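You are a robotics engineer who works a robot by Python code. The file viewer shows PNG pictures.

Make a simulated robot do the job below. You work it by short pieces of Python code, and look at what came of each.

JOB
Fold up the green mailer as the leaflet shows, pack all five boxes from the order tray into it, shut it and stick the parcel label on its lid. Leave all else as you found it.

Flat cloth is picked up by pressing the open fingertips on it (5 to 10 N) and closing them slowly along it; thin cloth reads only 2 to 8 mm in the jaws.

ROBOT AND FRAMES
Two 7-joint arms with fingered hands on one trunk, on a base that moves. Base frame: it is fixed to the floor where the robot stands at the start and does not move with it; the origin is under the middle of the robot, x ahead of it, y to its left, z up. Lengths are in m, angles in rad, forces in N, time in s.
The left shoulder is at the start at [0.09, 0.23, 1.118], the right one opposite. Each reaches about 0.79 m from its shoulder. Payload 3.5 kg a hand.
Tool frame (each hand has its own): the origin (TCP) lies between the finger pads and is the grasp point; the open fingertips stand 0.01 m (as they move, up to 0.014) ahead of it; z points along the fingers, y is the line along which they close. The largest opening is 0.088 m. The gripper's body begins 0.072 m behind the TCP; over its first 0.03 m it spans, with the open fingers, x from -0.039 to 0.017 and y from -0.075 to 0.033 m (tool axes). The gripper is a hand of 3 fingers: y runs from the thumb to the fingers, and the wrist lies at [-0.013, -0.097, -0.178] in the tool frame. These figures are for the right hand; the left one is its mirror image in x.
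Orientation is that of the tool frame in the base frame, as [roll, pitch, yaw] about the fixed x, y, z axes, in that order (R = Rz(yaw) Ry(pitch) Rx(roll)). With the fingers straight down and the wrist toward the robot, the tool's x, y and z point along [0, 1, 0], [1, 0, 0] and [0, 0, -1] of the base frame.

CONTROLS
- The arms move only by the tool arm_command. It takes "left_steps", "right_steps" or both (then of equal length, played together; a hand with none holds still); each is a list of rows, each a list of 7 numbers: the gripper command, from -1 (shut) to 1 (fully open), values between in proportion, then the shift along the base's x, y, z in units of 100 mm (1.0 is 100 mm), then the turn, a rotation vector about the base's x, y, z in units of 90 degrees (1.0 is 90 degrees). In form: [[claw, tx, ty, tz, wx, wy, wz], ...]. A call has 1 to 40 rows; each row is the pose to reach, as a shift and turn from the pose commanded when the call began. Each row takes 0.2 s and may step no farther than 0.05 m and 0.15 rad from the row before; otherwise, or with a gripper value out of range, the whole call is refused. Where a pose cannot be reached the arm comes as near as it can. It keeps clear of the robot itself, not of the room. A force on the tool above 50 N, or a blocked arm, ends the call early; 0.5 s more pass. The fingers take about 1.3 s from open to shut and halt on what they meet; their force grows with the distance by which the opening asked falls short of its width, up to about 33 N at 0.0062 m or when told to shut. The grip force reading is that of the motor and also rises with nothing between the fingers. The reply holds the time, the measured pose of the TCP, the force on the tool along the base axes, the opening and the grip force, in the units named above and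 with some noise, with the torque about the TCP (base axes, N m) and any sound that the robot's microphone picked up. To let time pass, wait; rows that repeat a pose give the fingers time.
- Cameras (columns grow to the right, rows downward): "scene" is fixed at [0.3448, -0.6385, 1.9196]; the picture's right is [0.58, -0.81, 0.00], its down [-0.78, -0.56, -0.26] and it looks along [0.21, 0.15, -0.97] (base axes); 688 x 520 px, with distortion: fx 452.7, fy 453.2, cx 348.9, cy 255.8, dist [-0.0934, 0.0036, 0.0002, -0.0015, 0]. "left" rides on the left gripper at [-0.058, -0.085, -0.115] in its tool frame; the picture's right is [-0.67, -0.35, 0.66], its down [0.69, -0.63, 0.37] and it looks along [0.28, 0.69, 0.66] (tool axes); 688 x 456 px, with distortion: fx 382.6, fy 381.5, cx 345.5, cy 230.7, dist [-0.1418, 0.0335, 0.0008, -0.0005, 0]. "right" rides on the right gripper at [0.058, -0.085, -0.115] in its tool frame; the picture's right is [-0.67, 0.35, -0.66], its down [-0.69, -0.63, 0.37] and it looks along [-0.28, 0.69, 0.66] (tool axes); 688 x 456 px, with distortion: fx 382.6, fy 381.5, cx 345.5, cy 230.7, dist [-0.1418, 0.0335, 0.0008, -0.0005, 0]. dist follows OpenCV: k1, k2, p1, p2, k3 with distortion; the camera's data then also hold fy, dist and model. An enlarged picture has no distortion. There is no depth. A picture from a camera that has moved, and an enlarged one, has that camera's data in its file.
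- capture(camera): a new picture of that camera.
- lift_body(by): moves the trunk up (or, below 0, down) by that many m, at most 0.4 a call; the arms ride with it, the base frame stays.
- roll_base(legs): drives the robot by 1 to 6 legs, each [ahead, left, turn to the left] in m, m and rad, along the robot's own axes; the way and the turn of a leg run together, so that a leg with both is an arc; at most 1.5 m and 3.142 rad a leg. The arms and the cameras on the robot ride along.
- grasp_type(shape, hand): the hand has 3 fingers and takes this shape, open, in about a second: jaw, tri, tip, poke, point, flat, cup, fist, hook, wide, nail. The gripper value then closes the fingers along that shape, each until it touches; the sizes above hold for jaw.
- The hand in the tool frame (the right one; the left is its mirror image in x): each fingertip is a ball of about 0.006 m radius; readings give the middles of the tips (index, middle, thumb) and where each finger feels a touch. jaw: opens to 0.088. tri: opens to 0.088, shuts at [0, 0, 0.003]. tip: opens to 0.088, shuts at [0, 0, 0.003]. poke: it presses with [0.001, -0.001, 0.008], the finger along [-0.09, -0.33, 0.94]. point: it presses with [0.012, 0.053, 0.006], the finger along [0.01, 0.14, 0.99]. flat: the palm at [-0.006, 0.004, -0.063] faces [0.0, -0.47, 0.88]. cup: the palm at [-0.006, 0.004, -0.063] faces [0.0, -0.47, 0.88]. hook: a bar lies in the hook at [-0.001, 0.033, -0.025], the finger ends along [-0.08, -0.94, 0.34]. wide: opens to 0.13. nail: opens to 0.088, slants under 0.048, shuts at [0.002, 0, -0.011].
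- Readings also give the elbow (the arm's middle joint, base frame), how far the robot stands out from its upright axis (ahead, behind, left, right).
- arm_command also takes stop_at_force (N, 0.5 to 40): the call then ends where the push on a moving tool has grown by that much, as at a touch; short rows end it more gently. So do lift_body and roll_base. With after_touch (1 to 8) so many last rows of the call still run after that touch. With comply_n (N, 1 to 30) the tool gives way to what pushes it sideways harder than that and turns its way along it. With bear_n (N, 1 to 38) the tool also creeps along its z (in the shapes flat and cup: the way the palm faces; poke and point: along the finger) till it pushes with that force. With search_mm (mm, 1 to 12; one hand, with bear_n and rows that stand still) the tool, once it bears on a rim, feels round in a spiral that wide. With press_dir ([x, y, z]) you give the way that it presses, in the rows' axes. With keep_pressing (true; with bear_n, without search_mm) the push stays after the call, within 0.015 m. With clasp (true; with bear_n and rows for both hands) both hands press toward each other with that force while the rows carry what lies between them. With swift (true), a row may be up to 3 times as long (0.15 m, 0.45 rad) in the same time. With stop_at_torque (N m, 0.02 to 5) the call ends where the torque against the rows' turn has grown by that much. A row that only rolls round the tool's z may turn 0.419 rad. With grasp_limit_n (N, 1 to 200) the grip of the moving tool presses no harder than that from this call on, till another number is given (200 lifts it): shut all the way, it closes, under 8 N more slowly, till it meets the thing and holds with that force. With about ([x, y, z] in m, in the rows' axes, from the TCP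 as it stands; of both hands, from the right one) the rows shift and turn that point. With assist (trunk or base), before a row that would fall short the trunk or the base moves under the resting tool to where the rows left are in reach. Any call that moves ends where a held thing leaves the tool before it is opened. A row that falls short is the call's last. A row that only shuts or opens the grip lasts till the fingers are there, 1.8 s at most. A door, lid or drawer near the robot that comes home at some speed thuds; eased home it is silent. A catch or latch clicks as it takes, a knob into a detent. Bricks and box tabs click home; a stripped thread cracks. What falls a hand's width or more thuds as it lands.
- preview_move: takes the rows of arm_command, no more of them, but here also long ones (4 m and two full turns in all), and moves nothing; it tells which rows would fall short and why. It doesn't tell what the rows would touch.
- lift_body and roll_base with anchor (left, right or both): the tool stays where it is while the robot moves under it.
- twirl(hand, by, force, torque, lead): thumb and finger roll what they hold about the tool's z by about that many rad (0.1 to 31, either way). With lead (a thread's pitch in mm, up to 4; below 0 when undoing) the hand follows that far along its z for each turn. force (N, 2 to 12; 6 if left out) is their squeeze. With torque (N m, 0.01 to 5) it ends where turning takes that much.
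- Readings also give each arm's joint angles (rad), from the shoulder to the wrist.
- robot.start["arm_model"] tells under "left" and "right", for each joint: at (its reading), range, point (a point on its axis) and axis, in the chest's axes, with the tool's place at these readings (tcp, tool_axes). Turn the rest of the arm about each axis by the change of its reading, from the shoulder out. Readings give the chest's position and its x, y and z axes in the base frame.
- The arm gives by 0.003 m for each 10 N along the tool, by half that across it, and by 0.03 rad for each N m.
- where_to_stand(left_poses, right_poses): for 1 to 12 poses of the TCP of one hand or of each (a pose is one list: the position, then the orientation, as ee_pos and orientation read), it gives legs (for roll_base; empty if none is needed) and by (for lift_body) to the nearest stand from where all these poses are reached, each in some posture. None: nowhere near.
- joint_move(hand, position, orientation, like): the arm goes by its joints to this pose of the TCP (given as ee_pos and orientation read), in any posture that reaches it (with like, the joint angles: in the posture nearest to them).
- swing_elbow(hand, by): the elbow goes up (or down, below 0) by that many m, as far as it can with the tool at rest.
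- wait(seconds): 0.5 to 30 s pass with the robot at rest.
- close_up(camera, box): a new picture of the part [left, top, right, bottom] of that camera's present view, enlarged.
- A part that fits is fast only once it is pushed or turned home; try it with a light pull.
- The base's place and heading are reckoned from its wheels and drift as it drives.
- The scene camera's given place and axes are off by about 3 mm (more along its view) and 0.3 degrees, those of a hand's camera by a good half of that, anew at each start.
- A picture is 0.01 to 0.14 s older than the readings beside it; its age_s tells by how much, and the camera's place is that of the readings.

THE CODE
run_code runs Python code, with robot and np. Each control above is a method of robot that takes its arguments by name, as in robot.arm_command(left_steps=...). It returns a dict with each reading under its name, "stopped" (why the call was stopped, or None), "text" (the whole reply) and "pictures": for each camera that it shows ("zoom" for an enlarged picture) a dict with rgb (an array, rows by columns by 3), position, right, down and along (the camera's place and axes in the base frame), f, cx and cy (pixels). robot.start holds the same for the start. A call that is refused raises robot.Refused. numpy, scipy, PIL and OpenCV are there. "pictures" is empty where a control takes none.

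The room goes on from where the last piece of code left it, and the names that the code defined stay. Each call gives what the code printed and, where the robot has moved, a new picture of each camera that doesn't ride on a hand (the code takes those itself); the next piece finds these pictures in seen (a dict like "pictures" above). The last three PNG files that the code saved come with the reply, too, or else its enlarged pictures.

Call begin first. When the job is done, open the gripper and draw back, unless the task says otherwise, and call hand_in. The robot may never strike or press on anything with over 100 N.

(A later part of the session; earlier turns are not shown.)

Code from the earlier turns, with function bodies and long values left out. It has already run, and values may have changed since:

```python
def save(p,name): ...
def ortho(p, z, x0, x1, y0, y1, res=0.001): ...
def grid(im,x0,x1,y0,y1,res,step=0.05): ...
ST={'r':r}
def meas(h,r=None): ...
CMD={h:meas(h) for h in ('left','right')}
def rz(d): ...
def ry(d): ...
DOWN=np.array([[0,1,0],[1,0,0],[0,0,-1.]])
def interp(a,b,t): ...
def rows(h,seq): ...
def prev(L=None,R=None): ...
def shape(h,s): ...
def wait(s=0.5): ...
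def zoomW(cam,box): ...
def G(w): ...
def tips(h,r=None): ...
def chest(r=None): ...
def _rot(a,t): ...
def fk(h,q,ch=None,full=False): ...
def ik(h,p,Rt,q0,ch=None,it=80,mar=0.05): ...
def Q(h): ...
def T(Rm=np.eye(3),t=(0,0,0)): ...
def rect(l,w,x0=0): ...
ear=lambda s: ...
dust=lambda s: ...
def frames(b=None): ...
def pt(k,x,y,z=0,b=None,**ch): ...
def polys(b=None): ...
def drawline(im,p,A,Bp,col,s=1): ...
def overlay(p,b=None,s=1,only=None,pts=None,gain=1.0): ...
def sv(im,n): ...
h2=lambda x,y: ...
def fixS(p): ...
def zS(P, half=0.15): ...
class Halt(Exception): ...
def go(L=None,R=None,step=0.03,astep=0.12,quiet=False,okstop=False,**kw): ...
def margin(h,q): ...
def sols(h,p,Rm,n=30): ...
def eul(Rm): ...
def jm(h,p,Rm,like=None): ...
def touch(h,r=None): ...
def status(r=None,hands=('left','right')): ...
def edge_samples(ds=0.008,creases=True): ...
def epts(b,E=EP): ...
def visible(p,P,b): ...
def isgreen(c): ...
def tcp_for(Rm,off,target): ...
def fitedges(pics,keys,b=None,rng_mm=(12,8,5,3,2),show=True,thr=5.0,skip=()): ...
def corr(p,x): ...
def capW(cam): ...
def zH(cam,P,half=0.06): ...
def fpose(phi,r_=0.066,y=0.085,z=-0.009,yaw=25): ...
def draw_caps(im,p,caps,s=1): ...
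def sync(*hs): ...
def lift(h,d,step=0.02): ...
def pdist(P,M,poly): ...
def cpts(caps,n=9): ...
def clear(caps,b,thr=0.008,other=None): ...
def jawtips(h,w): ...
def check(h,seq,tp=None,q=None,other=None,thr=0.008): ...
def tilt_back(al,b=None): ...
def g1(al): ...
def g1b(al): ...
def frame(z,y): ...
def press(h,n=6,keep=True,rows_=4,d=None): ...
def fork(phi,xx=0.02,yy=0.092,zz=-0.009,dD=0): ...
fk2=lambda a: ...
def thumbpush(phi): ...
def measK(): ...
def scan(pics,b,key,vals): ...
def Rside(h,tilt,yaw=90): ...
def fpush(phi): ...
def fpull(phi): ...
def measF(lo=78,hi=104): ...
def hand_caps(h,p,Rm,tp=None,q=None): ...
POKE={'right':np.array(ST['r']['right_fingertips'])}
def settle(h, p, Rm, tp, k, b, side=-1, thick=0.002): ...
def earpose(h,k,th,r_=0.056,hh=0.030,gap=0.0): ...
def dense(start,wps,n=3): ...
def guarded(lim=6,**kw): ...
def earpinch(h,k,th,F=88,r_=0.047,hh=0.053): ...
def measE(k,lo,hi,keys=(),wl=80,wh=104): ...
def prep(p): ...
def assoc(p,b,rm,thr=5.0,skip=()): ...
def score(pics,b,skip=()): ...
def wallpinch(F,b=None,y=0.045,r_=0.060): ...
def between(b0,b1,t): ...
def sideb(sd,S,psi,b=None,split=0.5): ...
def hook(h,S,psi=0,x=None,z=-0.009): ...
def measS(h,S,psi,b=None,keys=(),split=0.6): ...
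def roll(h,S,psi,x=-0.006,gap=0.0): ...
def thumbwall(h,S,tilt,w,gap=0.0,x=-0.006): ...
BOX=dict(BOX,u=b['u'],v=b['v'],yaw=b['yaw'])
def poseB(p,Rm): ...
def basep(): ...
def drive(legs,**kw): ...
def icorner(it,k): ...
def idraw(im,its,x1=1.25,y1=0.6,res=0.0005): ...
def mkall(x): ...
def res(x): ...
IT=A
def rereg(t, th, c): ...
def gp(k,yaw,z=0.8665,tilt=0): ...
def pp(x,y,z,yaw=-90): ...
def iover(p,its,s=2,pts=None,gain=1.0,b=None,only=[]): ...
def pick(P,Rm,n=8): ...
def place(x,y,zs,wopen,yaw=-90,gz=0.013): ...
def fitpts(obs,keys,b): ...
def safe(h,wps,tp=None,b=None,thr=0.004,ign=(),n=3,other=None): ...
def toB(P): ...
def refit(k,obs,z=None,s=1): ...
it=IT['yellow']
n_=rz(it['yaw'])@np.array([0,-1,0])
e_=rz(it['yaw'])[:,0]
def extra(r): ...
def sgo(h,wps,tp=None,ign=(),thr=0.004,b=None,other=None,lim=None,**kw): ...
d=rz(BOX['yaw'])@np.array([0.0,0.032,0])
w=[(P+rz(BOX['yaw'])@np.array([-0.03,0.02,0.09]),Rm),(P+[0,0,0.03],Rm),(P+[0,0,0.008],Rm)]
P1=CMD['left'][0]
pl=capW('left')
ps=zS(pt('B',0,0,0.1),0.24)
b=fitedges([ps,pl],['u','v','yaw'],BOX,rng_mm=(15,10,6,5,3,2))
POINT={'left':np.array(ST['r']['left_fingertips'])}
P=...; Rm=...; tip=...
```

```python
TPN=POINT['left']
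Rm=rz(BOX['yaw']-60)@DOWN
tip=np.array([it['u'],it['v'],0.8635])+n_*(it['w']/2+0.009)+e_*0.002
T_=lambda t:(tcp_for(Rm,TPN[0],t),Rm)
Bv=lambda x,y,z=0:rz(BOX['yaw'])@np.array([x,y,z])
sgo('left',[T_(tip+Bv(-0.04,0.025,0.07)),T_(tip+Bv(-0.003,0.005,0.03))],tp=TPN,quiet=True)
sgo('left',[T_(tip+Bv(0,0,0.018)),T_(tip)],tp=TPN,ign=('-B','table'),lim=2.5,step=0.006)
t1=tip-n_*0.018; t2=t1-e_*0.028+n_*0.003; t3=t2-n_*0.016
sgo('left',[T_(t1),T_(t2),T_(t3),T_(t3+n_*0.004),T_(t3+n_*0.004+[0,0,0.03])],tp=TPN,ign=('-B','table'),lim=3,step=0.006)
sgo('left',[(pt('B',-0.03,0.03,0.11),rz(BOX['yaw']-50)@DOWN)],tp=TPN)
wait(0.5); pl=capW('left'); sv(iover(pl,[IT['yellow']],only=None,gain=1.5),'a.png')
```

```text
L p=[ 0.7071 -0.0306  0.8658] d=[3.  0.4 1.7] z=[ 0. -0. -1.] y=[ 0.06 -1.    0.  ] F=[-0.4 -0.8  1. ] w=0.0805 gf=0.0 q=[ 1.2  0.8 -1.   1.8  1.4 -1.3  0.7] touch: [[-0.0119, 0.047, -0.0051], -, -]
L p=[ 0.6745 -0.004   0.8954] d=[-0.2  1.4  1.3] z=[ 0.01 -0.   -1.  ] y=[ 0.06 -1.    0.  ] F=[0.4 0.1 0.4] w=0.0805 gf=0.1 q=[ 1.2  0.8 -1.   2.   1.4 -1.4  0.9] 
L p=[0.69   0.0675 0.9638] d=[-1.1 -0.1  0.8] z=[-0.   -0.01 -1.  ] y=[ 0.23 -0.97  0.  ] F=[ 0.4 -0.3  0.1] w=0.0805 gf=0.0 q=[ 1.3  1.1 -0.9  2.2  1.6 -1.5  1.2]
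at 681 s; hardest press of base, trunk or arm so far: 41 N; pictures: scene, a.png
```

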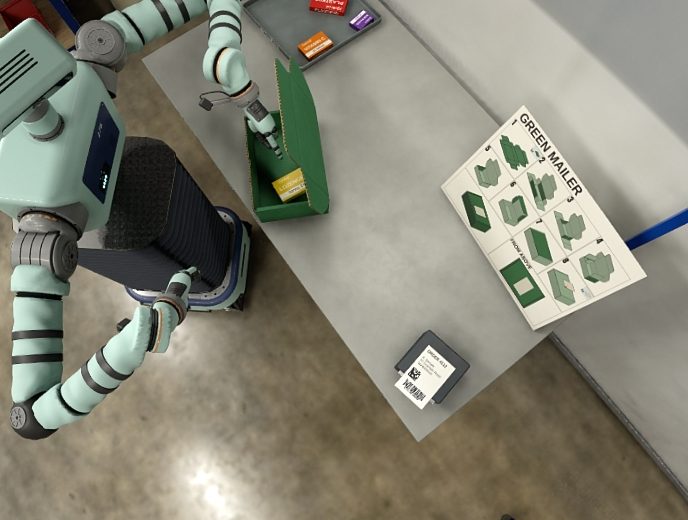

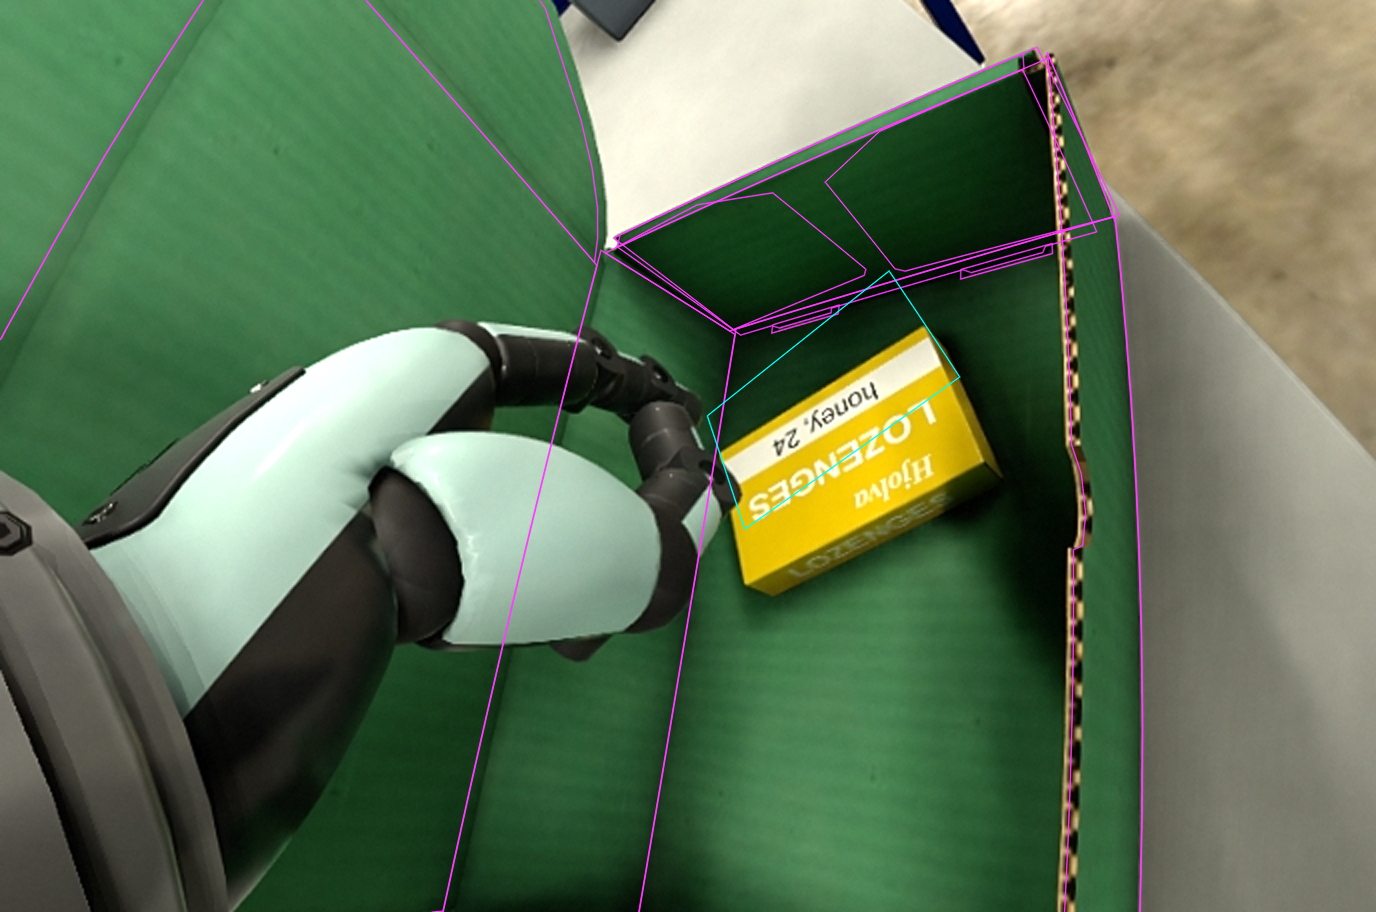

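```python
refit('yellow',[(pl,dict(BL=(925,327),TL=(987,462),TR=(746,582)))],s=2)
OUT=[(np.array([0.685,0.17,0.985]),rz(-95)@DOWN),(np.array([0.70,0.29,0.985]),rz(-105)@DOWN),(np.array([0.82,0.39,0.985]),rz(-70)@DOWN)]
sgo('left',OUT+[(np.array([1.02,0.38,0.95]),rz(-25)@DOWN)],tp=TPN,thr=0.012)
wait(0.5); pl=capW('left'); pz=zH('left',[1.13,0.30,0.87],0.08); sv(iover(pl,IT.values(),s=1.5),'a.png'); sv(iover(pz,IT.values(),gain=1.5),'b.png')
sv(grid(ortho(pz,0.872,1.07,1.2,0.24,0.37,0.0002)[0],1.07,1.2,0.24,0.37,0.0002,0.01),'c.png')
```

```text
yellow [  0.6929  -0.0196 355.6805] [ 0.5 -1.3 -0.6  0.3 -0.1  0.9] box [[-0.044, -0.037], [0.043, -0.002], [0.065, -0.058], [-0.022, -0.093]]
L p=[1.0215 0.3785 0.9511] d=[ 1.5 -1.5  1.1] z=[-0.  0. -1.] y=[ 0.91 -0.42 -0.  ] F=[-1.  -0.3  1.2] w=0.0805 gf=0.0 q=[ 1.   1.8 -0.9  1.6  1.8 -0.9  0.6]
at 687 s; hardest press of base, trunk or arm so far: 41 N; pictures: scene, a.png, b.png, c.png
```

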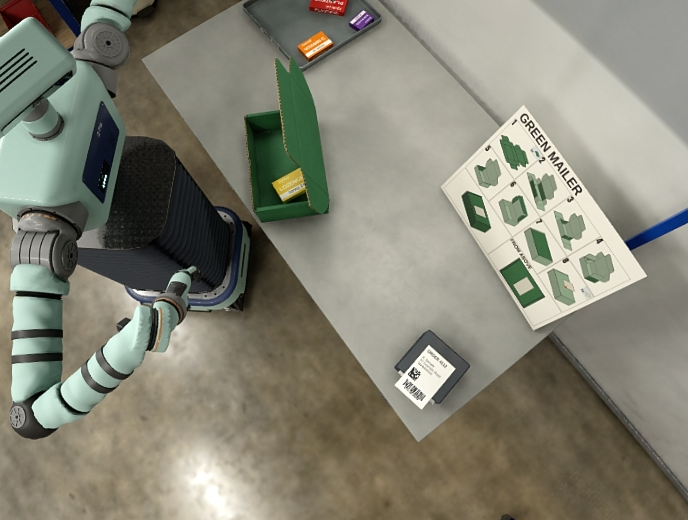

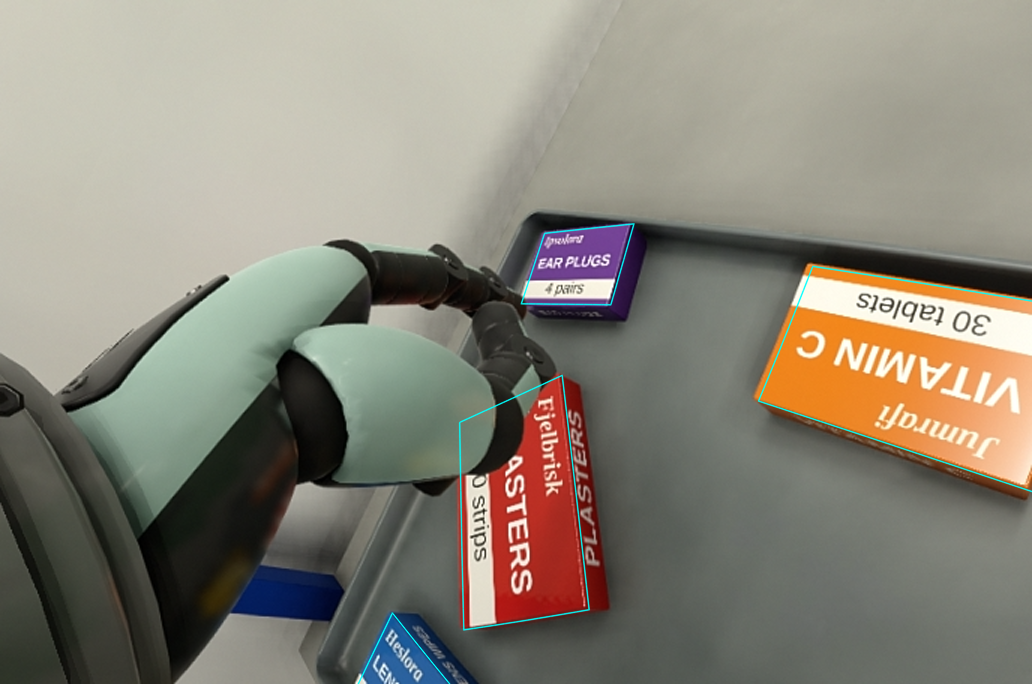

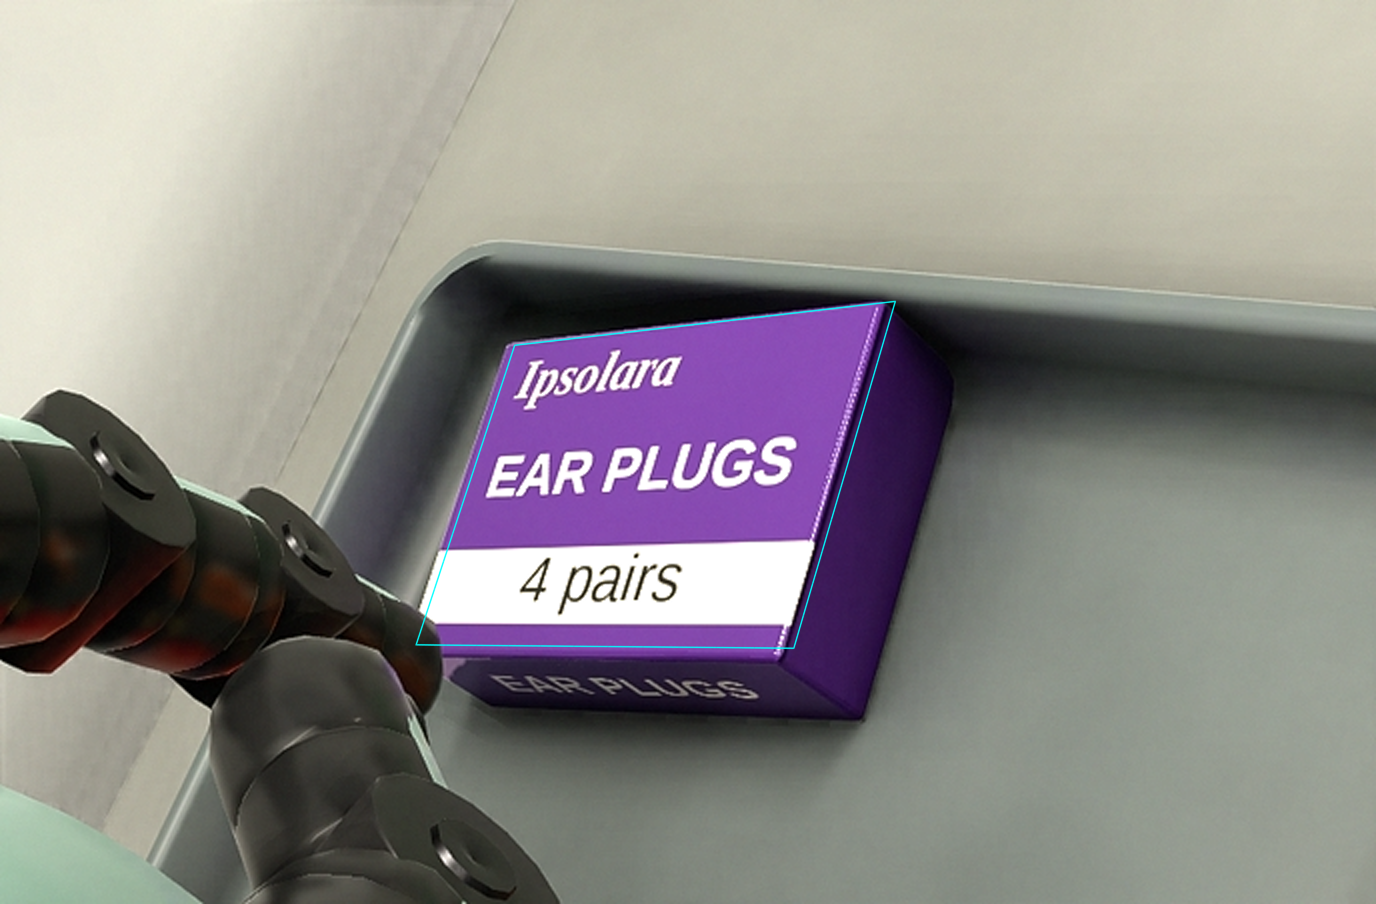

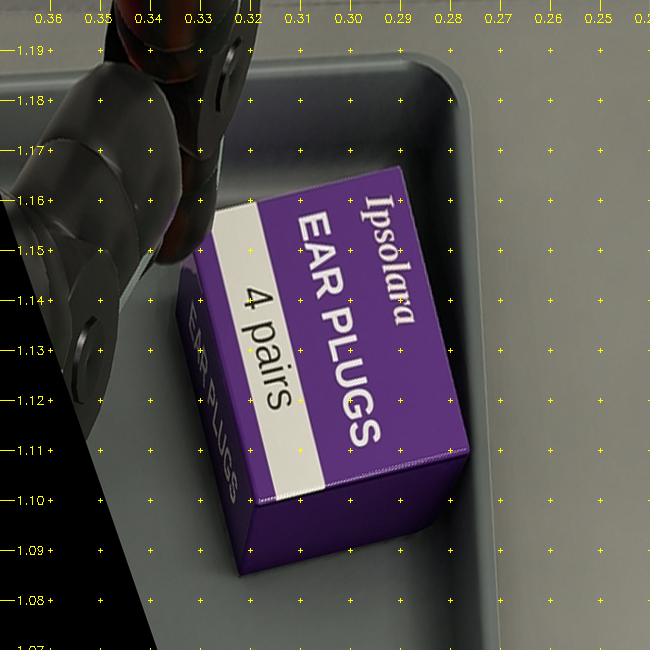

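```python
shape('left','jaw')
for k,yw in [('red',42.4),('orange',3.3),('blue',2.6),('purple',13.9)]:
    P,Rm=gp(k,yw); print(k); prev(L=[(P+[0,0,0.06],Rm),(P,Rm)])
```

```text
left jaw [[-0.0059, 0.05, 0.0008], [0.0087, 0.0461, 0.0042], [-0.001, -0.0465, 0.0019]] 0.0809
red
every row is in reach
left fingertips at the last pose, as now bent (base frame): [[1.221, 0.08, 0.865], [1.213, 0.093, 0.863], [1.129, 0.044, 0.865]]
orange
every row is in reach
left fingertips at the last pose, as now bent (base frame): [[1.067, -0.023, 0.865], [1.069, -0.008, 0.863], [0.973, 0.007, 0.865]]
blue
every row is in reach
left fingertips at the last pose, as now bent (base frame): [[1.253, 0.153, 0.865], [1.255, 0.168, 0.863], [1.159, 0.185, 0.865]]
purple
every row is in reach
left fingertips at the last pose, as now bent (base frame): [[1.221, -0.064, 0.865], [1.22, -0.049, 0.863], [1.123, -0.051, 0.865]]
at 688 s; hardest press of base, trunk or arm so far: 41 N; pictures: scene
```

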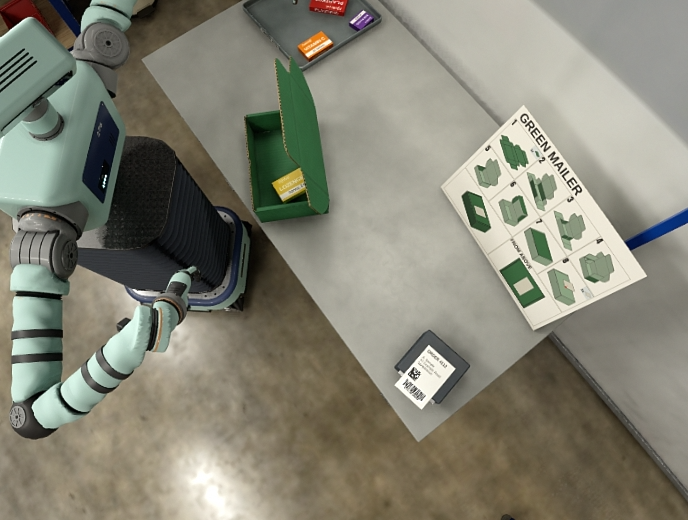

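```python
P,Rm=gp('red',42.4)
sgo('left',[(P+[0,0,0.07],Rm,1.0),(P+[0,0,0.035],Rm,1.0)],ign=('tray',))
wait(0.5); pl=capW('left'); sv(iover(pl,IT.values(),s=1.5,pts=[P+Rm@np.array(t) for t in jawtips('left',0.086)]),'a.png')
INN=[(np.array([0.92,0.40,0.97]),rz(-40)@DOWN),(np.array([0.78,0.35,0.975]),rz(-80)@DOWN),(np.array([0.70,0.26,0.975]),rz(-95)@DOWN),(np.array([0.685,0.16,0.975]),rz(-75)@DOWN),(pt('B',-0.03,0.03,0.115),rz(BOX['yaw']-20)@DOWN)]
pl_=[pp(-0.005,0.055,0.105,0),pp(0.005,0.055,0.06,0),pp(0.005,0.055,0.013,0)]
q=check('left',[(i,p,BOX) for i,p in enumerate(dense(CMD['left'],INN+pl_,2))],tp=jawtips('left',0.07),thr=0.02)
```

```text
L p=[1.0981 0.4184 0.9033] d=[0.4 1.  1.8] z=[-0.  0. -1.] y=[0.74 0.67 0.  ] F=[-1.   0.3 -0.2] w=0.0833 gf=0.0 q=[ 1.2  1.4 -1.   1.1  1.5 -1.6  1.9] 
0 [1.009 0.409 0.936] q [ 0.9  1.8 -1.   1.7  1.5 -1.1  1.4]  {}
1 [0.92 0.4  0.97] q [ 0.9  2.1 -1.1  1.9  2.1 -0.6  0.2]  {}
2 [0.85  0.375 0.972] q [ 1.1  2.2 -1.2  2.1  2.4 -0.6 -0.3]  {}
3 [0.78  0.35  0.975] q [ 1.2  2.3 -1.3  2.3  2.5 -0.8 -0.5]  {}
4 [0.74  0.305 0.975] q [ 1.2  2.2 -1.1  2.4  2.4 -0.7 -0.4]  {}
5 [0.7   0.26  0.975] q [ 0.9  2.1 -0.8  2.5  2.3 -0.7 -0.2]  {}
6 [0.692 0.21  0.975] q [ 0.6  1.2 -0.   2.5  2.  -1.7  0.8]  {}
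7 [0.685 0.16  0.975] q [ 0.8  1.1 -0.3  2.5  1.8 -1.9  1.2]  {}
8 [0.688 0.114 0.972] q [ 1.1  1.  -0.5  2.4  1.7 -2.   1.6]  {}
9 [0.691 0.068 0.968] q [ 1.3  0.9 -0.8  2.3  1.7 -2.2  2. ]  {}
10 [0.708 0.073 0.963] q [ 1.3  0.9 -0.9  2.2  1.7 -2.3  2.2]  {}
11 [0.725 0.079 0.958] q [ 1.3  0.9 -0.9  2.2  1.7 -2.3  2.4]  {}
12 [0.729 0.077 0.936] q [ 1.3  0.9 -0.9  2.2  1.6 -2.3  2.4]  {}
13 [0.734 0.075 0.913] q [ 1.2  0.9 -0.9  2.2  1.5 -2.3  2.3]  {}
14 [0.734 0.075 0.89 ] q [ 1.1  0.9 -0.9  2.2  1.4 -2.2  2.3]  {}
15 [0.734 0.075 0.866] q [ 1.1  0.8 -1.   2.1  1.3 -2.2  2.2]  {'f0d-B': 3, 'f1d-B': 3, 'td-B': 4, 'f0d-table': 5, 'f1d-table': 5, 'td-table': 6}
at 693 s; hardest press of base, trunk or arm so far: 41 N; pictures: scene, a.png
```

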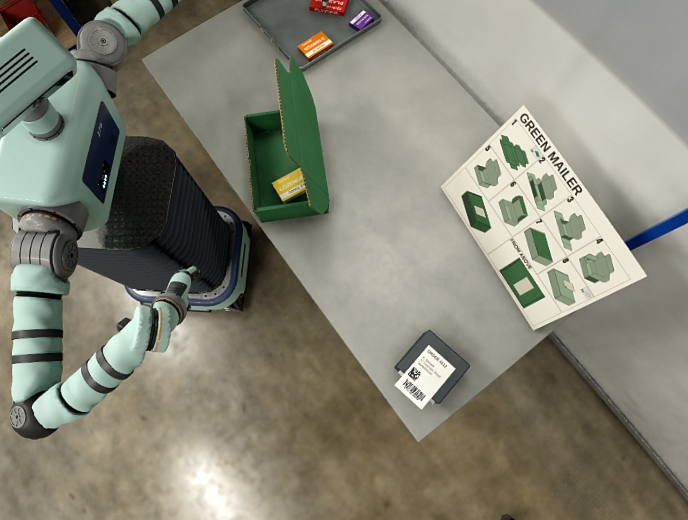

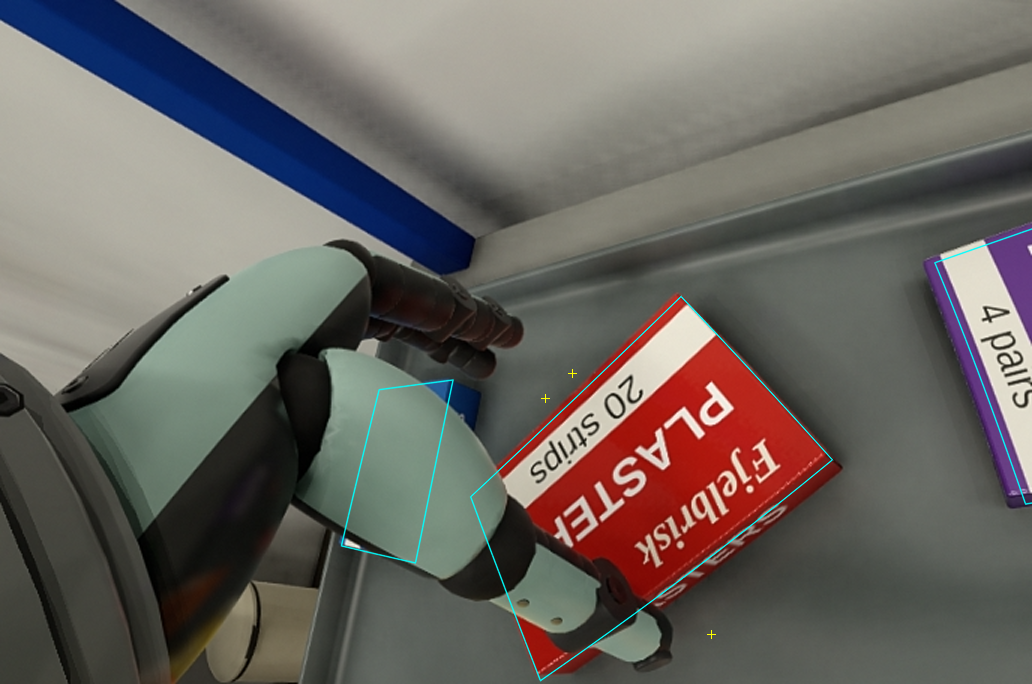

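```python
def pick(P,Rm,n=8):
    guarded(4,L=(P,Rm),quiet=True)
    go(L=(None,None,-1),grasp_limit_n=n,quiet=True); wait(0.5); status(hands=('left',))
    go(L=(P+[0,0,0.035],Rm),step=0.012,quiet=True); go(L=(np.array([P[0]-0.02,P[1],0.94]),Rm))
pick(P,Rm)
INN=[(np.array([0.94,0.38,0.97]),rz(-40)@DOWN),(np.array([0.79,0.35,0.975]),rz(-80)@DOWN),(np.array([0.72,0.25,0.975]),rz(-95)@DOWN),(np.array([0.705,0.155,0.975]),rz(-75)@DOWN),(pt('B',-0.025,0.035,0.115),rz(BOX['yaw']-20)@DOWN),pp(-0.005,0.055,0.108,0)]
sgo('left',INN,thr=0.012)
wait(0.5); pl=capW('left'); b=fitedges([pl,zS(pt('B',0,0,0.1),0.24)],['u','v','yaw','D'],BOX,rng_mm=(8,5,3,2)); sv(iover(pl,[IT['yellow']],only=None,gain=1.3,s=1.5),'a.png')
```

```text
L p=[1.0994 0.4178 0.8678] d=[1.7 0.5 1.3] z=[-0.  0. -1.] y=[ 0.74  0.67 -0.  ] F=[ 1.   0.3 -0.2] w=0.0668 gf=8.0 q=[ 1.2  1.3 -1.1  1.   1.4 -1.5  1.9] touch: [[-0.0047, 0.0371, 0.0025], [0.0094, 0.0375, 0.0035], [-0.0001, -0.033, 0.0031]]
L p=[1.078  0.4186 0.9395] d=[ 0.3  1.2 -0.5] z=[ 0.  0. -1.] y=[0.74 0.67 0.  ] F=[-0.2  0.6  0.3] w=0.0668 gf=8.1 q=[ 1.2  1.5 -1.1  1.2  1.6 -1.7  2. ] touch: [[-0.0046, 0.037, 0.0032], [0.0086, 0.0369, 0.0039], [0.0003, -0.0333, 0.0027]]
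L p=[0.7256 0.0803 0.9615] d=[1.  1.4 0.5] z=[ 0. -0. -1.] y=[ 0.9  -0.44  0.  ] F=[-0.7  0.1  0.1] w=0.0643 gf=8.2 q=[ 1.7  1.1 -1.3  2.2  1.6 -1.9  2.4] touch: [[-0.0052, 0.0358, 0.0019], [0.0082, 0.0364, 0.0028], [-0.0001, -0.0332, 0.0035]]
{'u': 0.7055, 'v': 0.0273, 'yaw': -26.3, 'D': 23.9} n 234 med mm 0.42
at 707 s; hardest press of base, trunk or arm so far: 41 N; pictures: scene, a.png
```

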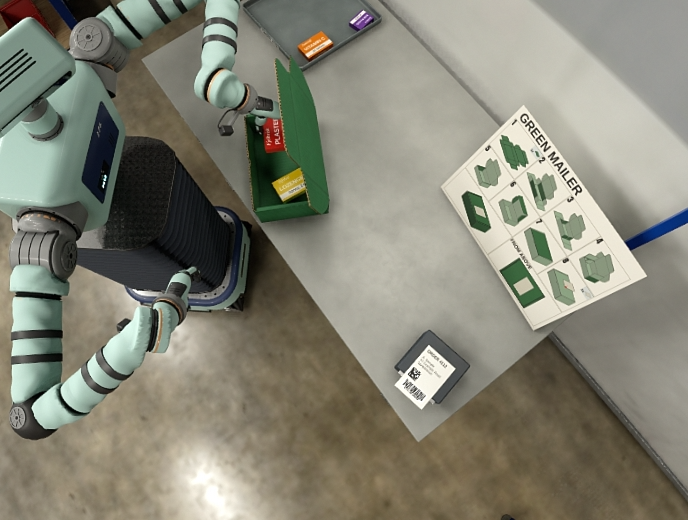

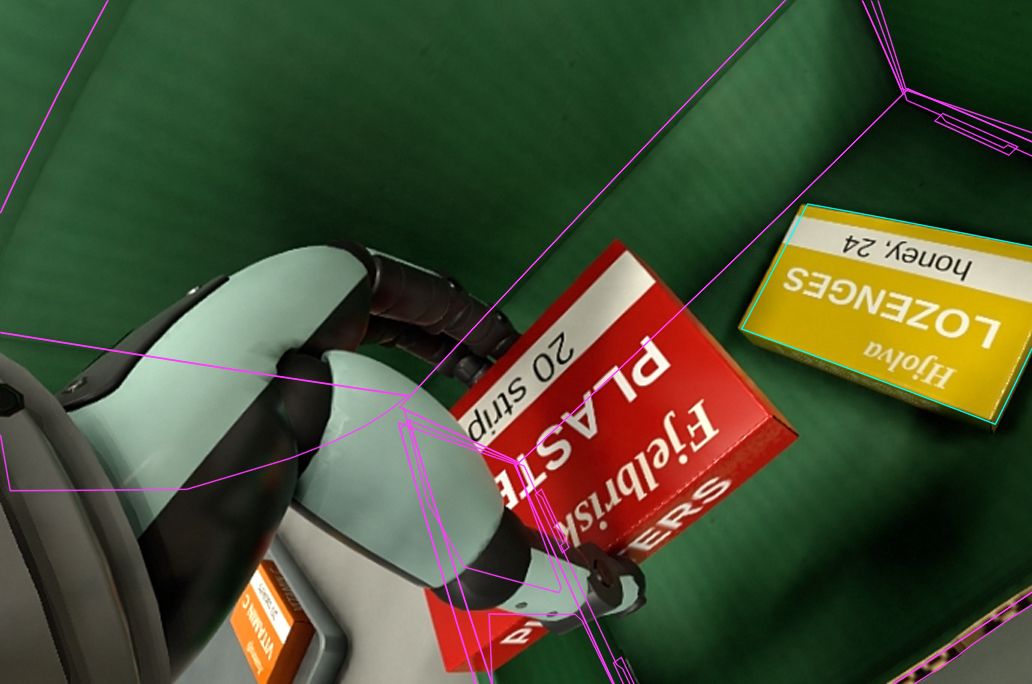

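```python
def place(x,y,zs,wopen,yaw=0,gz=0.014,tp=None,Gf=G):
    P,Rm=pp(x,y,zs+gz,yaw); up=pp(min(x,-0.005),y,0.108,yaw); mid=pp(x,y,max(0.075,zs+gz+0.012),yaw)
    if not safe('left',[up,mid,(P,Rm)],tp,thr=0.005,ign=('-B','table')): raise Halt('unsafe')
    guarded(5,L=[up,mid,(P+[0,0,0.010],Rm)],quiet=True)
    r=go(L=(P-[0,0,0.005],Rm),step=0.004,stop_at_force=2.0,quiet=True); print('touch z',meas('left')[0][2]-P[2],bool(r['stopped']))
    go(L=(None,None,Gf(wopen)),quiet=True); wait(0.5); status(hands=('left',))
    sgo('left',[mid,up],thr=0.005,ign=('-B','table'),lim=4,quiet=True)
    wait(0.5); return capW('left')
pl=place(0.003,0.054,0,0.082); save(pl,'a.png')
OUT=INN[-2::-1]
sgo('left',OUT,thr=0.01)
shape('left','wide')
for g in (0.7,0.6,0.5):
    go(L=(None,None,g),quiet=True); wait(0.5); print(g,ST['r']['left_width'],ST['r']['left_fingertips'])
```

```text
>> stopped in row 4 (left hand): the force on the tool changed by as much as was asked; the commanded pose now lies on the row's line, as far along as the tool got
touch z 0.0004999999999999449 True
L p=[0.7327 0.0752 0.8676] d=[-0.   0.1  0.1] z=[ 0. -0. -1.] y=[ 0.9  -0.44  0.  ] F=[ 0.  -0.1  0.4] w=0.0809 gf=0.0 q=[ 1.5  1.  -1.4  2.2  1.3 -1.8  2.4] 
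L p=[0.9407 0.3806 0.9699] d=[ 0.7  0.6 -0.1] z=[-0.  0. -1.] y=[ 0.77 -0.64 -0.  ] F=[-0.7 -0.3  0. ] w=0.0809 gf=0.0 q=[ 0.9  2.1 -0.9  1.9  2.1 -0.7  0.3] 
left wide [[-0.0047, 0.0698, -0.0119], [0.0094, 0.07, -0.0102], [0.0001, -0.0697, -0.0123]] 0.1293
0.7 0.1096 [[-0.0053, 0.061, -0.0047], [0.0086, 0.0604, -0.0031], [0.0003, -0.062, -0.0052]]
0.6 0.1031 [[-0.005, 0.0576, -0.002], [0.0086, 0.058, -0.001], [-0.0003, -0.0592, -0.0038]]
0.5 0.097 [[-0.005, 0.0543, 0.0003], [0.0089, 0.0551, 0.0001], [0.0007, -0.0549, -0.0014]]
at 731 s; hardest press of base, trunk or arm so far: 41 N; pictures: scene, a.png
```

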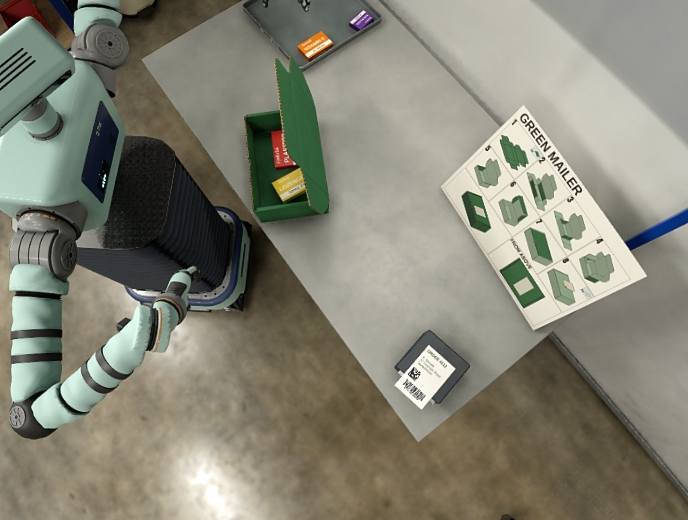

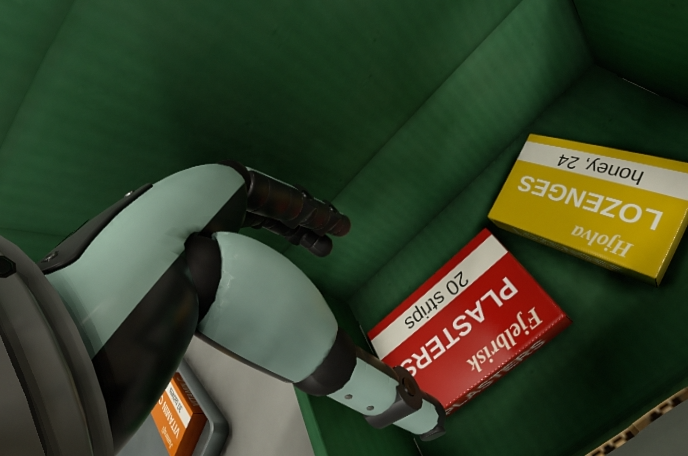

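```python
GW=lambda w:w/0.13*2-1
P,Rm=gp('orange',3.3,z=0.866); P=P+[0.0005,0.001,0]
sgo('left',[(P+[0,0,0.06],Rm,GW(0.104)),(P+[0,0,0.025],Rm)],ign=('tray',),quiet=True)
pick(P,Rm)
pa=capW('left'); save(pa,'a.png')
sgo('left',INN[:-1]+[pp(-0.012,-0.045,0.108,0)],thr=0.008)
```

```text
L p=[0.9719 0.3069 0.8673] d=[-2.   1.5  1.3] z=[-0.  0. -1.] y=[ 1.    0.05 -0.  ] F=[ 0.2 -0.4  1.9] w=0.0848 gf=8.3 q=[ 0.9  1.5 -0.9  1.8  1.3 -1.4  1.8] touch: [[-0.0053, 0.0419, -0.0069], [0.0088, 0.0417, 0.0037], [-0.0007, -0.0425, -0.0057]]
L p=[0.9516 0.3056 0.9407] d=[-2.2  0.2  0.7] z=[-0.  0. -1.] y=[ 1.    0.05 -0.  ] F=[-0.4 -0.3  0.2] w=0.0854 gf=7.6 q=[ 1.   1.6 -0.8  1.9  1.5 -1.6  1.9] touch: [[-0.0064, 0.043, -0.0075], [0.0091, 0.0429, 0.0046], [0.0003, -0.0421, -0.0064]]
L p=[ 0.6741 -0.0078  0.9619] d=[ 0.1 -0.2  0.9] z=[-0.  0. -1.] y=[ 0.9  -0.44 -0.  ] F=[-0.6  0.   0. ] w=0.0838 gf=7.7 q=[ 1.8  0.7 -1.4  2.   1.7 -2.   2.5] touch: [[-0.005, 0.0419, -0.0043], [0.0082, 0.042, 0.0035], [-0.0014, -0.0418, -0.005]]
at 746 s; hardest press of base, trunk or arm so far: 41 N; pictures: scene, a.png
```

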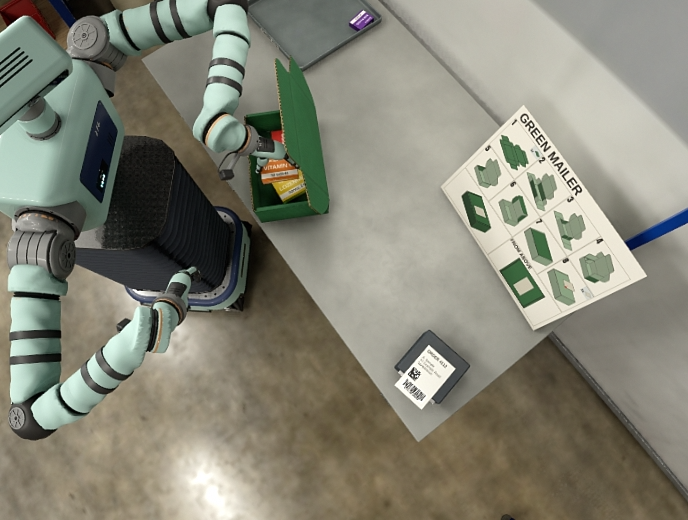

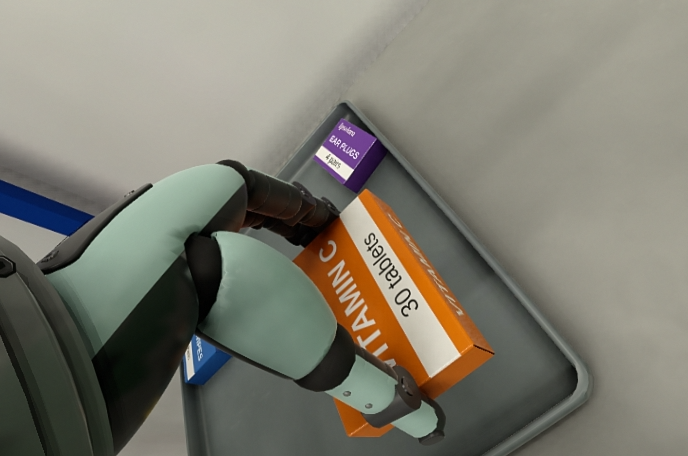

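```python
pl=place(0.003,-0.05,0.0165,0.097,Gf=GW); save(pl,'a.png')
sgo('left',OUT,thr=0.008)
shape('left','jaw')
P,Rm=gp('blue',2.6,z=0.866)
sgo('left',[(P+[-0.02,0,0.07],Rm,1.0),(P+[0,0,0.028],Rm)],ign=('tray',))
wait(0.5); pl=capW('left'); sv(iover(pl,[IT['blue'],IT['purple']],s=1.5,pts=[P+Rm@np.array(t) for t in jawtips('left',0.086)]),'b.png')
```

```text
>> stopped in row 3 (left hand): the force on the tool changed by as much as was asked; the commanded pose now lies on the row's line, as far along as the tool got
touch z 0.005299999999999971 True
L p=[ 0.6851 -0.018   0.8887] d=[ 0.   0.  -0.1] z=[-0.  0. -1.] y=[ 0.9  -0.44 -0.  ] F=[-0.4 -0.6  0.1] w=0.0941 gf=0.1 q=[ 1.6  0.7 -1.4  1.9  1.5 -1.9  2.5] 
L p=[0.9382 0.3805 0.9685] d=[-1.8  0.5 -1.5] z=[ 0. -0. -1.] y=[ 0.76 -0.65  0.  ] F=[ 0.4 -1.2 -0.5] w=0.0941 gf=0.1 q=[ 0.7  2.1 -0.8  1.9  2.1 -0.7  0.3] 
left jaw [[-0.0075, 0.049, 0.001], [0.0094, 0.0502, 0.0036], [-0.0003, -0.0518, 0.0015]] 0.0813
L p=[1.0956 0.5297 0.8919] d=[-0.6  0.1 -2.1] z=[-0. -0. -1.] y=[ 1.    0.05 -0.  ] F=[-0.3 -0.1  0.4] w=0.0856 gf=0.1 q=[ 0.7  1.6 -0.8  1.   1.7 -0.9  0.7]
at 767 s; hardest press of base, trunk or arm so far: 41 N; pictures: scene, a.png, b.png
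```

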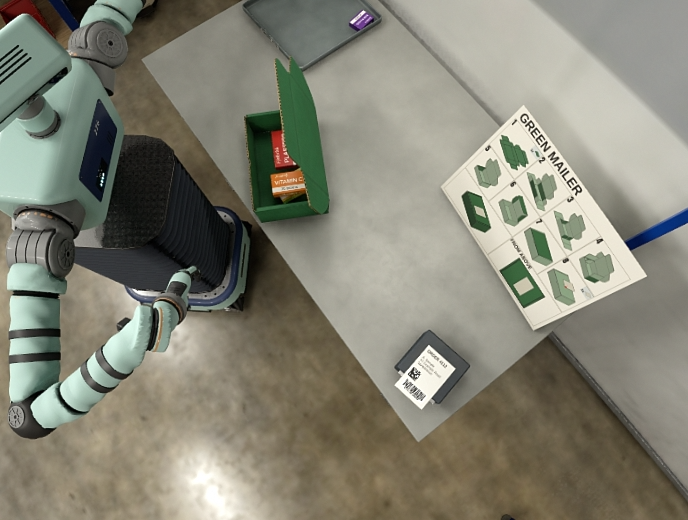

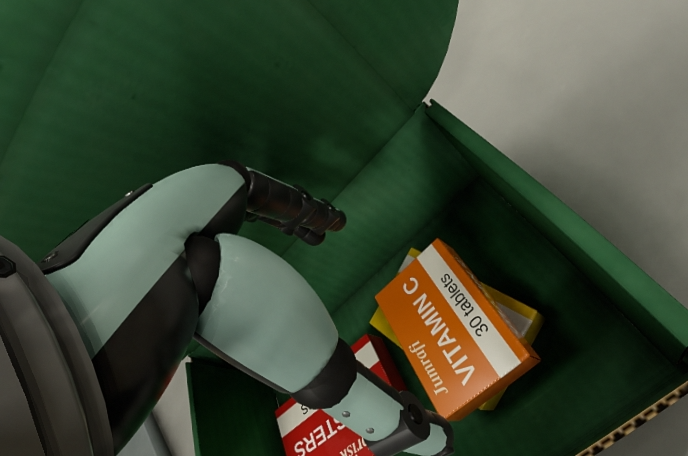

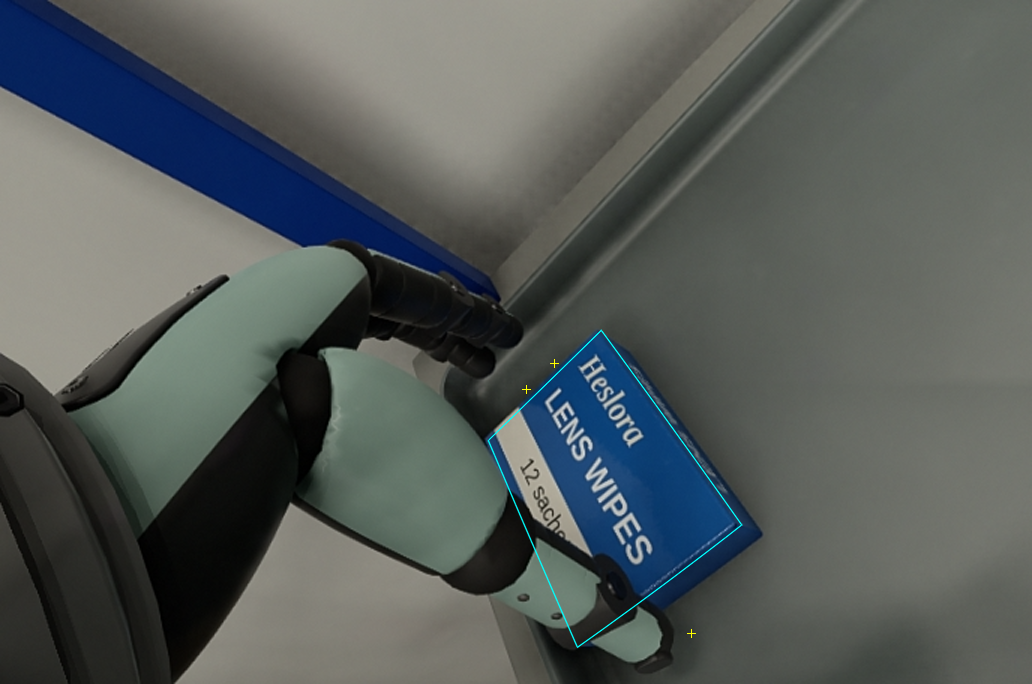

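```python
pick(P,Rm)
sgo('left',INN[:-1]+[pp(-0.008,0.068,0.108,0)],thr=0.008)
pl=place(0.003,0.071,0.0166,0.086,gz=0.013); save(pl,'a.png')
sgo('left',OUT,thr=0.008)
P,Rm=gp('purple',13.9,z=0.866); P=P+[0.0012,0.001,0]
sgo('left',[(P+[-0.02,0,0.07],Rm,G(0.072)),(P+[0,0,0.028],Rm)],ign=('tray',))
wait(0.5); pl=capW('left'); sv(iover(pl,[IT['purple']],s=1.5,pts=[P+Rm@np.array(t) for t in jawtips('left',0.072)]),'b.png')
```

```text
L p=[1.0965 0.53   0.8638] d=[ 0.2  0.4 -2.2] z=[-0. -0. -1.] y=[ 1.    0.05 -0.  ] F=[-0.2  0.7  0.4] w=0.0745 gf=7.9 q=[ 0.7  1.6 -0.8  1.   1.7 -0.8  0.7] touch: [[-0.0051, 0.0374, 0.0029], [0.0085, 0.037, 0.0025], [-0.001, -0.0375, -0.0097]]
L p=[1.0767 0.5295 0.9369] d=[ 0.5 -0.1 -3.1] z=[ 0. -0. -1.] y=[1.   0.05 0.  ] F=[-0.1  0.2  0. ] w=0.0741 gf=7.7 q=[ 0.7  1.7 -0.8  1.2  1.8 -0.9  0.8] touch: [[-0.0044, 0.0367, 0.0034], [0.0088, 0.0371, 0.0032], [-0.0009, -0.038, -0.0101]]
L p=[0.7252 0.0888 0.9603] d=[-2.4 -3.1 -0.7] z=[-0. -0. -1.] y=[ 0.9  -0.44 -0.  ] F=[-0.2  0.   0.2] w=0.0754 gf=7.5 q=[ 1.6  1.1 -1.2  2.3  1.7 -2.   2.4] touch: [[-0.0039, 0.0365, 0.0015], [0.0089, 0.0358, 0.004], [-0.0005, -0.0375, -0.009]]
  >> stopped in row 4 (left hand): the force on the tool changed by as much as was asked; the commanded pose now lies on the row's line, as far along as the tool got
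touch z -0.0017000000000000348 True
L p=[0.737  0.0905 0.8808] d=[-0.   0.1 -0.1] z=[-0. -0. -1.] y=[ 0.9  -0.44 -0.  ] F=[ 0.2 -0.2  0.4] w=0.0797 gf=0.1 q=[ 1.4  1.  -1.3  2.2  1.4 -1.9  2.3] 
L p=[0.9416 0.3781 0.9707] d=[ 1.6 -1.9  0.7] z=[-0.  0. -1.] y=[ 0.76 -0.65 -0.  ] F=[-0.2 -0.5 -0.5] w=0.0797 gf=0.0 q=[ 0.6  2.1 -0.8  1.8  2.1 -0.7  0.2] 
L p=[1.1345 0.3035 0.8952] d=[ 0.9 -0.8  1.2] z=[ 0.    0.01 -1.  ] y=[0.97 0.24 0.  ] F=[-0.5 -0.3  0.5] w=0.0722 gf=0.0 q=[ 1.2  1.1 -0.8  0.8  1.2 -1.4  1.3]
at 804 s; hardest press of base, trunk or arm so far: 41 N; pictures: scene, a.png, b.png
```

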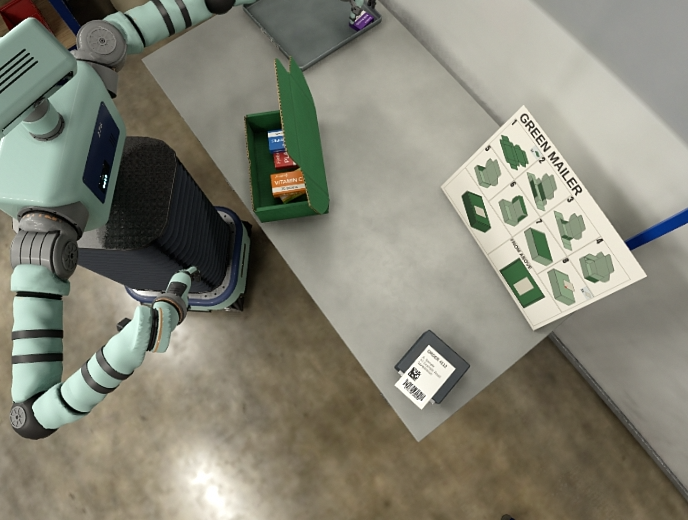

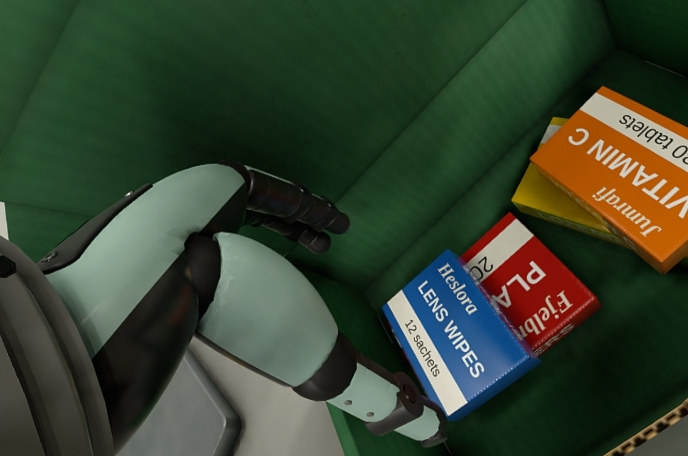

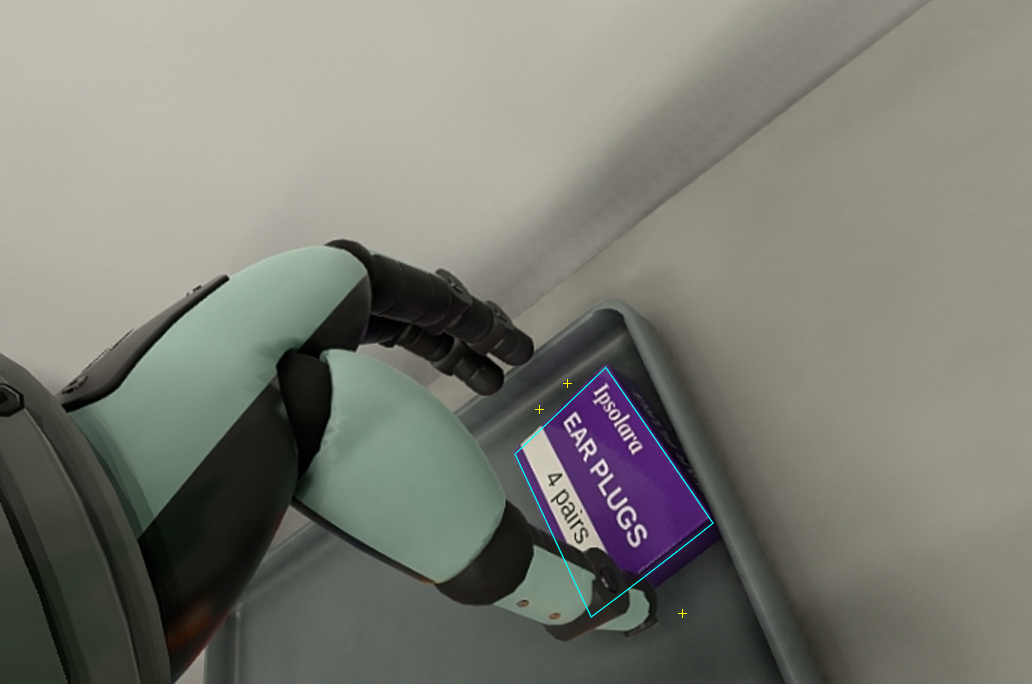

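```python
pick(P+[0,0,0.002],Rm)
sgo('left',INN[:-1]+[pp(-0.008,0.016,0.108,0)],thr=0.008)
wait(0.5); pl=capW('left'); sv(overlay(pl,s=2,only=[],pts=[pt('B',0.003+a,0.016+c,0.017) for a in(-0.03,0.03) for c in(-0.0213,0.0213)],gain=1.3),'a.png')
ps=zS(pt('B',0,0,0.03),0.14); sv(overlay(ps,s=1.5,only=[],pts=[pt('B',0.003+a,0.016+c,0.017) for a in(-0.03,0.03) for c in(-0.0213,0.0213)],gain=1.3),'b.png')
```

```text
L p=[1.1352 0.3046 0.8715] d=[1.6 0.2 3.5] z=[ 0.    0.01 -1.  ] y=[0.97 0.24 0.  ] F=[-0.2 -0.2 -0.2] w=0.0555 gf=8.0 q=[ 1.2  1.  -0.8  0.7  1.2 -1.3  1.3] touch: [[-0.0056, 0.0282, 0.0025], [0.0091, 0.0274, 0.0025], [0.0007, -0.0309, 0.0033]]
L p=[1.1129 0.3028 0.9416] d=[-0.7 -1.6  1.6] z=[-0.  0. -1.] y=[0.97 0.24 0.  ] F=[-0.2 -0.5  0.6] w=0.0558 gf=7.9 q=[ 1.2  1.2 -0.7  1.   1.3 -1.6  1.4] touch: [[-0.0047, 0.0281, 0.0032], [0.0097, 0.0286, 0.003], [0.0002, -0.031, 0.0037]]
L p=[0.7046 0.0435 0.9614] d=[ 0.  -1.8  0.4] z=[ 0.  0. -1.] y=[ 0.9  -0.44 -0.  ] F=[-0.5 -0.1  0.7] w=0.056 gf=8.2 q=[ 1.7  0.9 -1.3  2.1  1.7 -2.1  2.5] touch: [[-0.0053, 0.0283, 0.0039], [0.0092, 0.0277, 0.0029], [0.0001, -0.0312, 0.0036]]
at 817 s; hardest press of base, trunk or arm so far: 41 N; pictures: scene, a.png, b.png
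```

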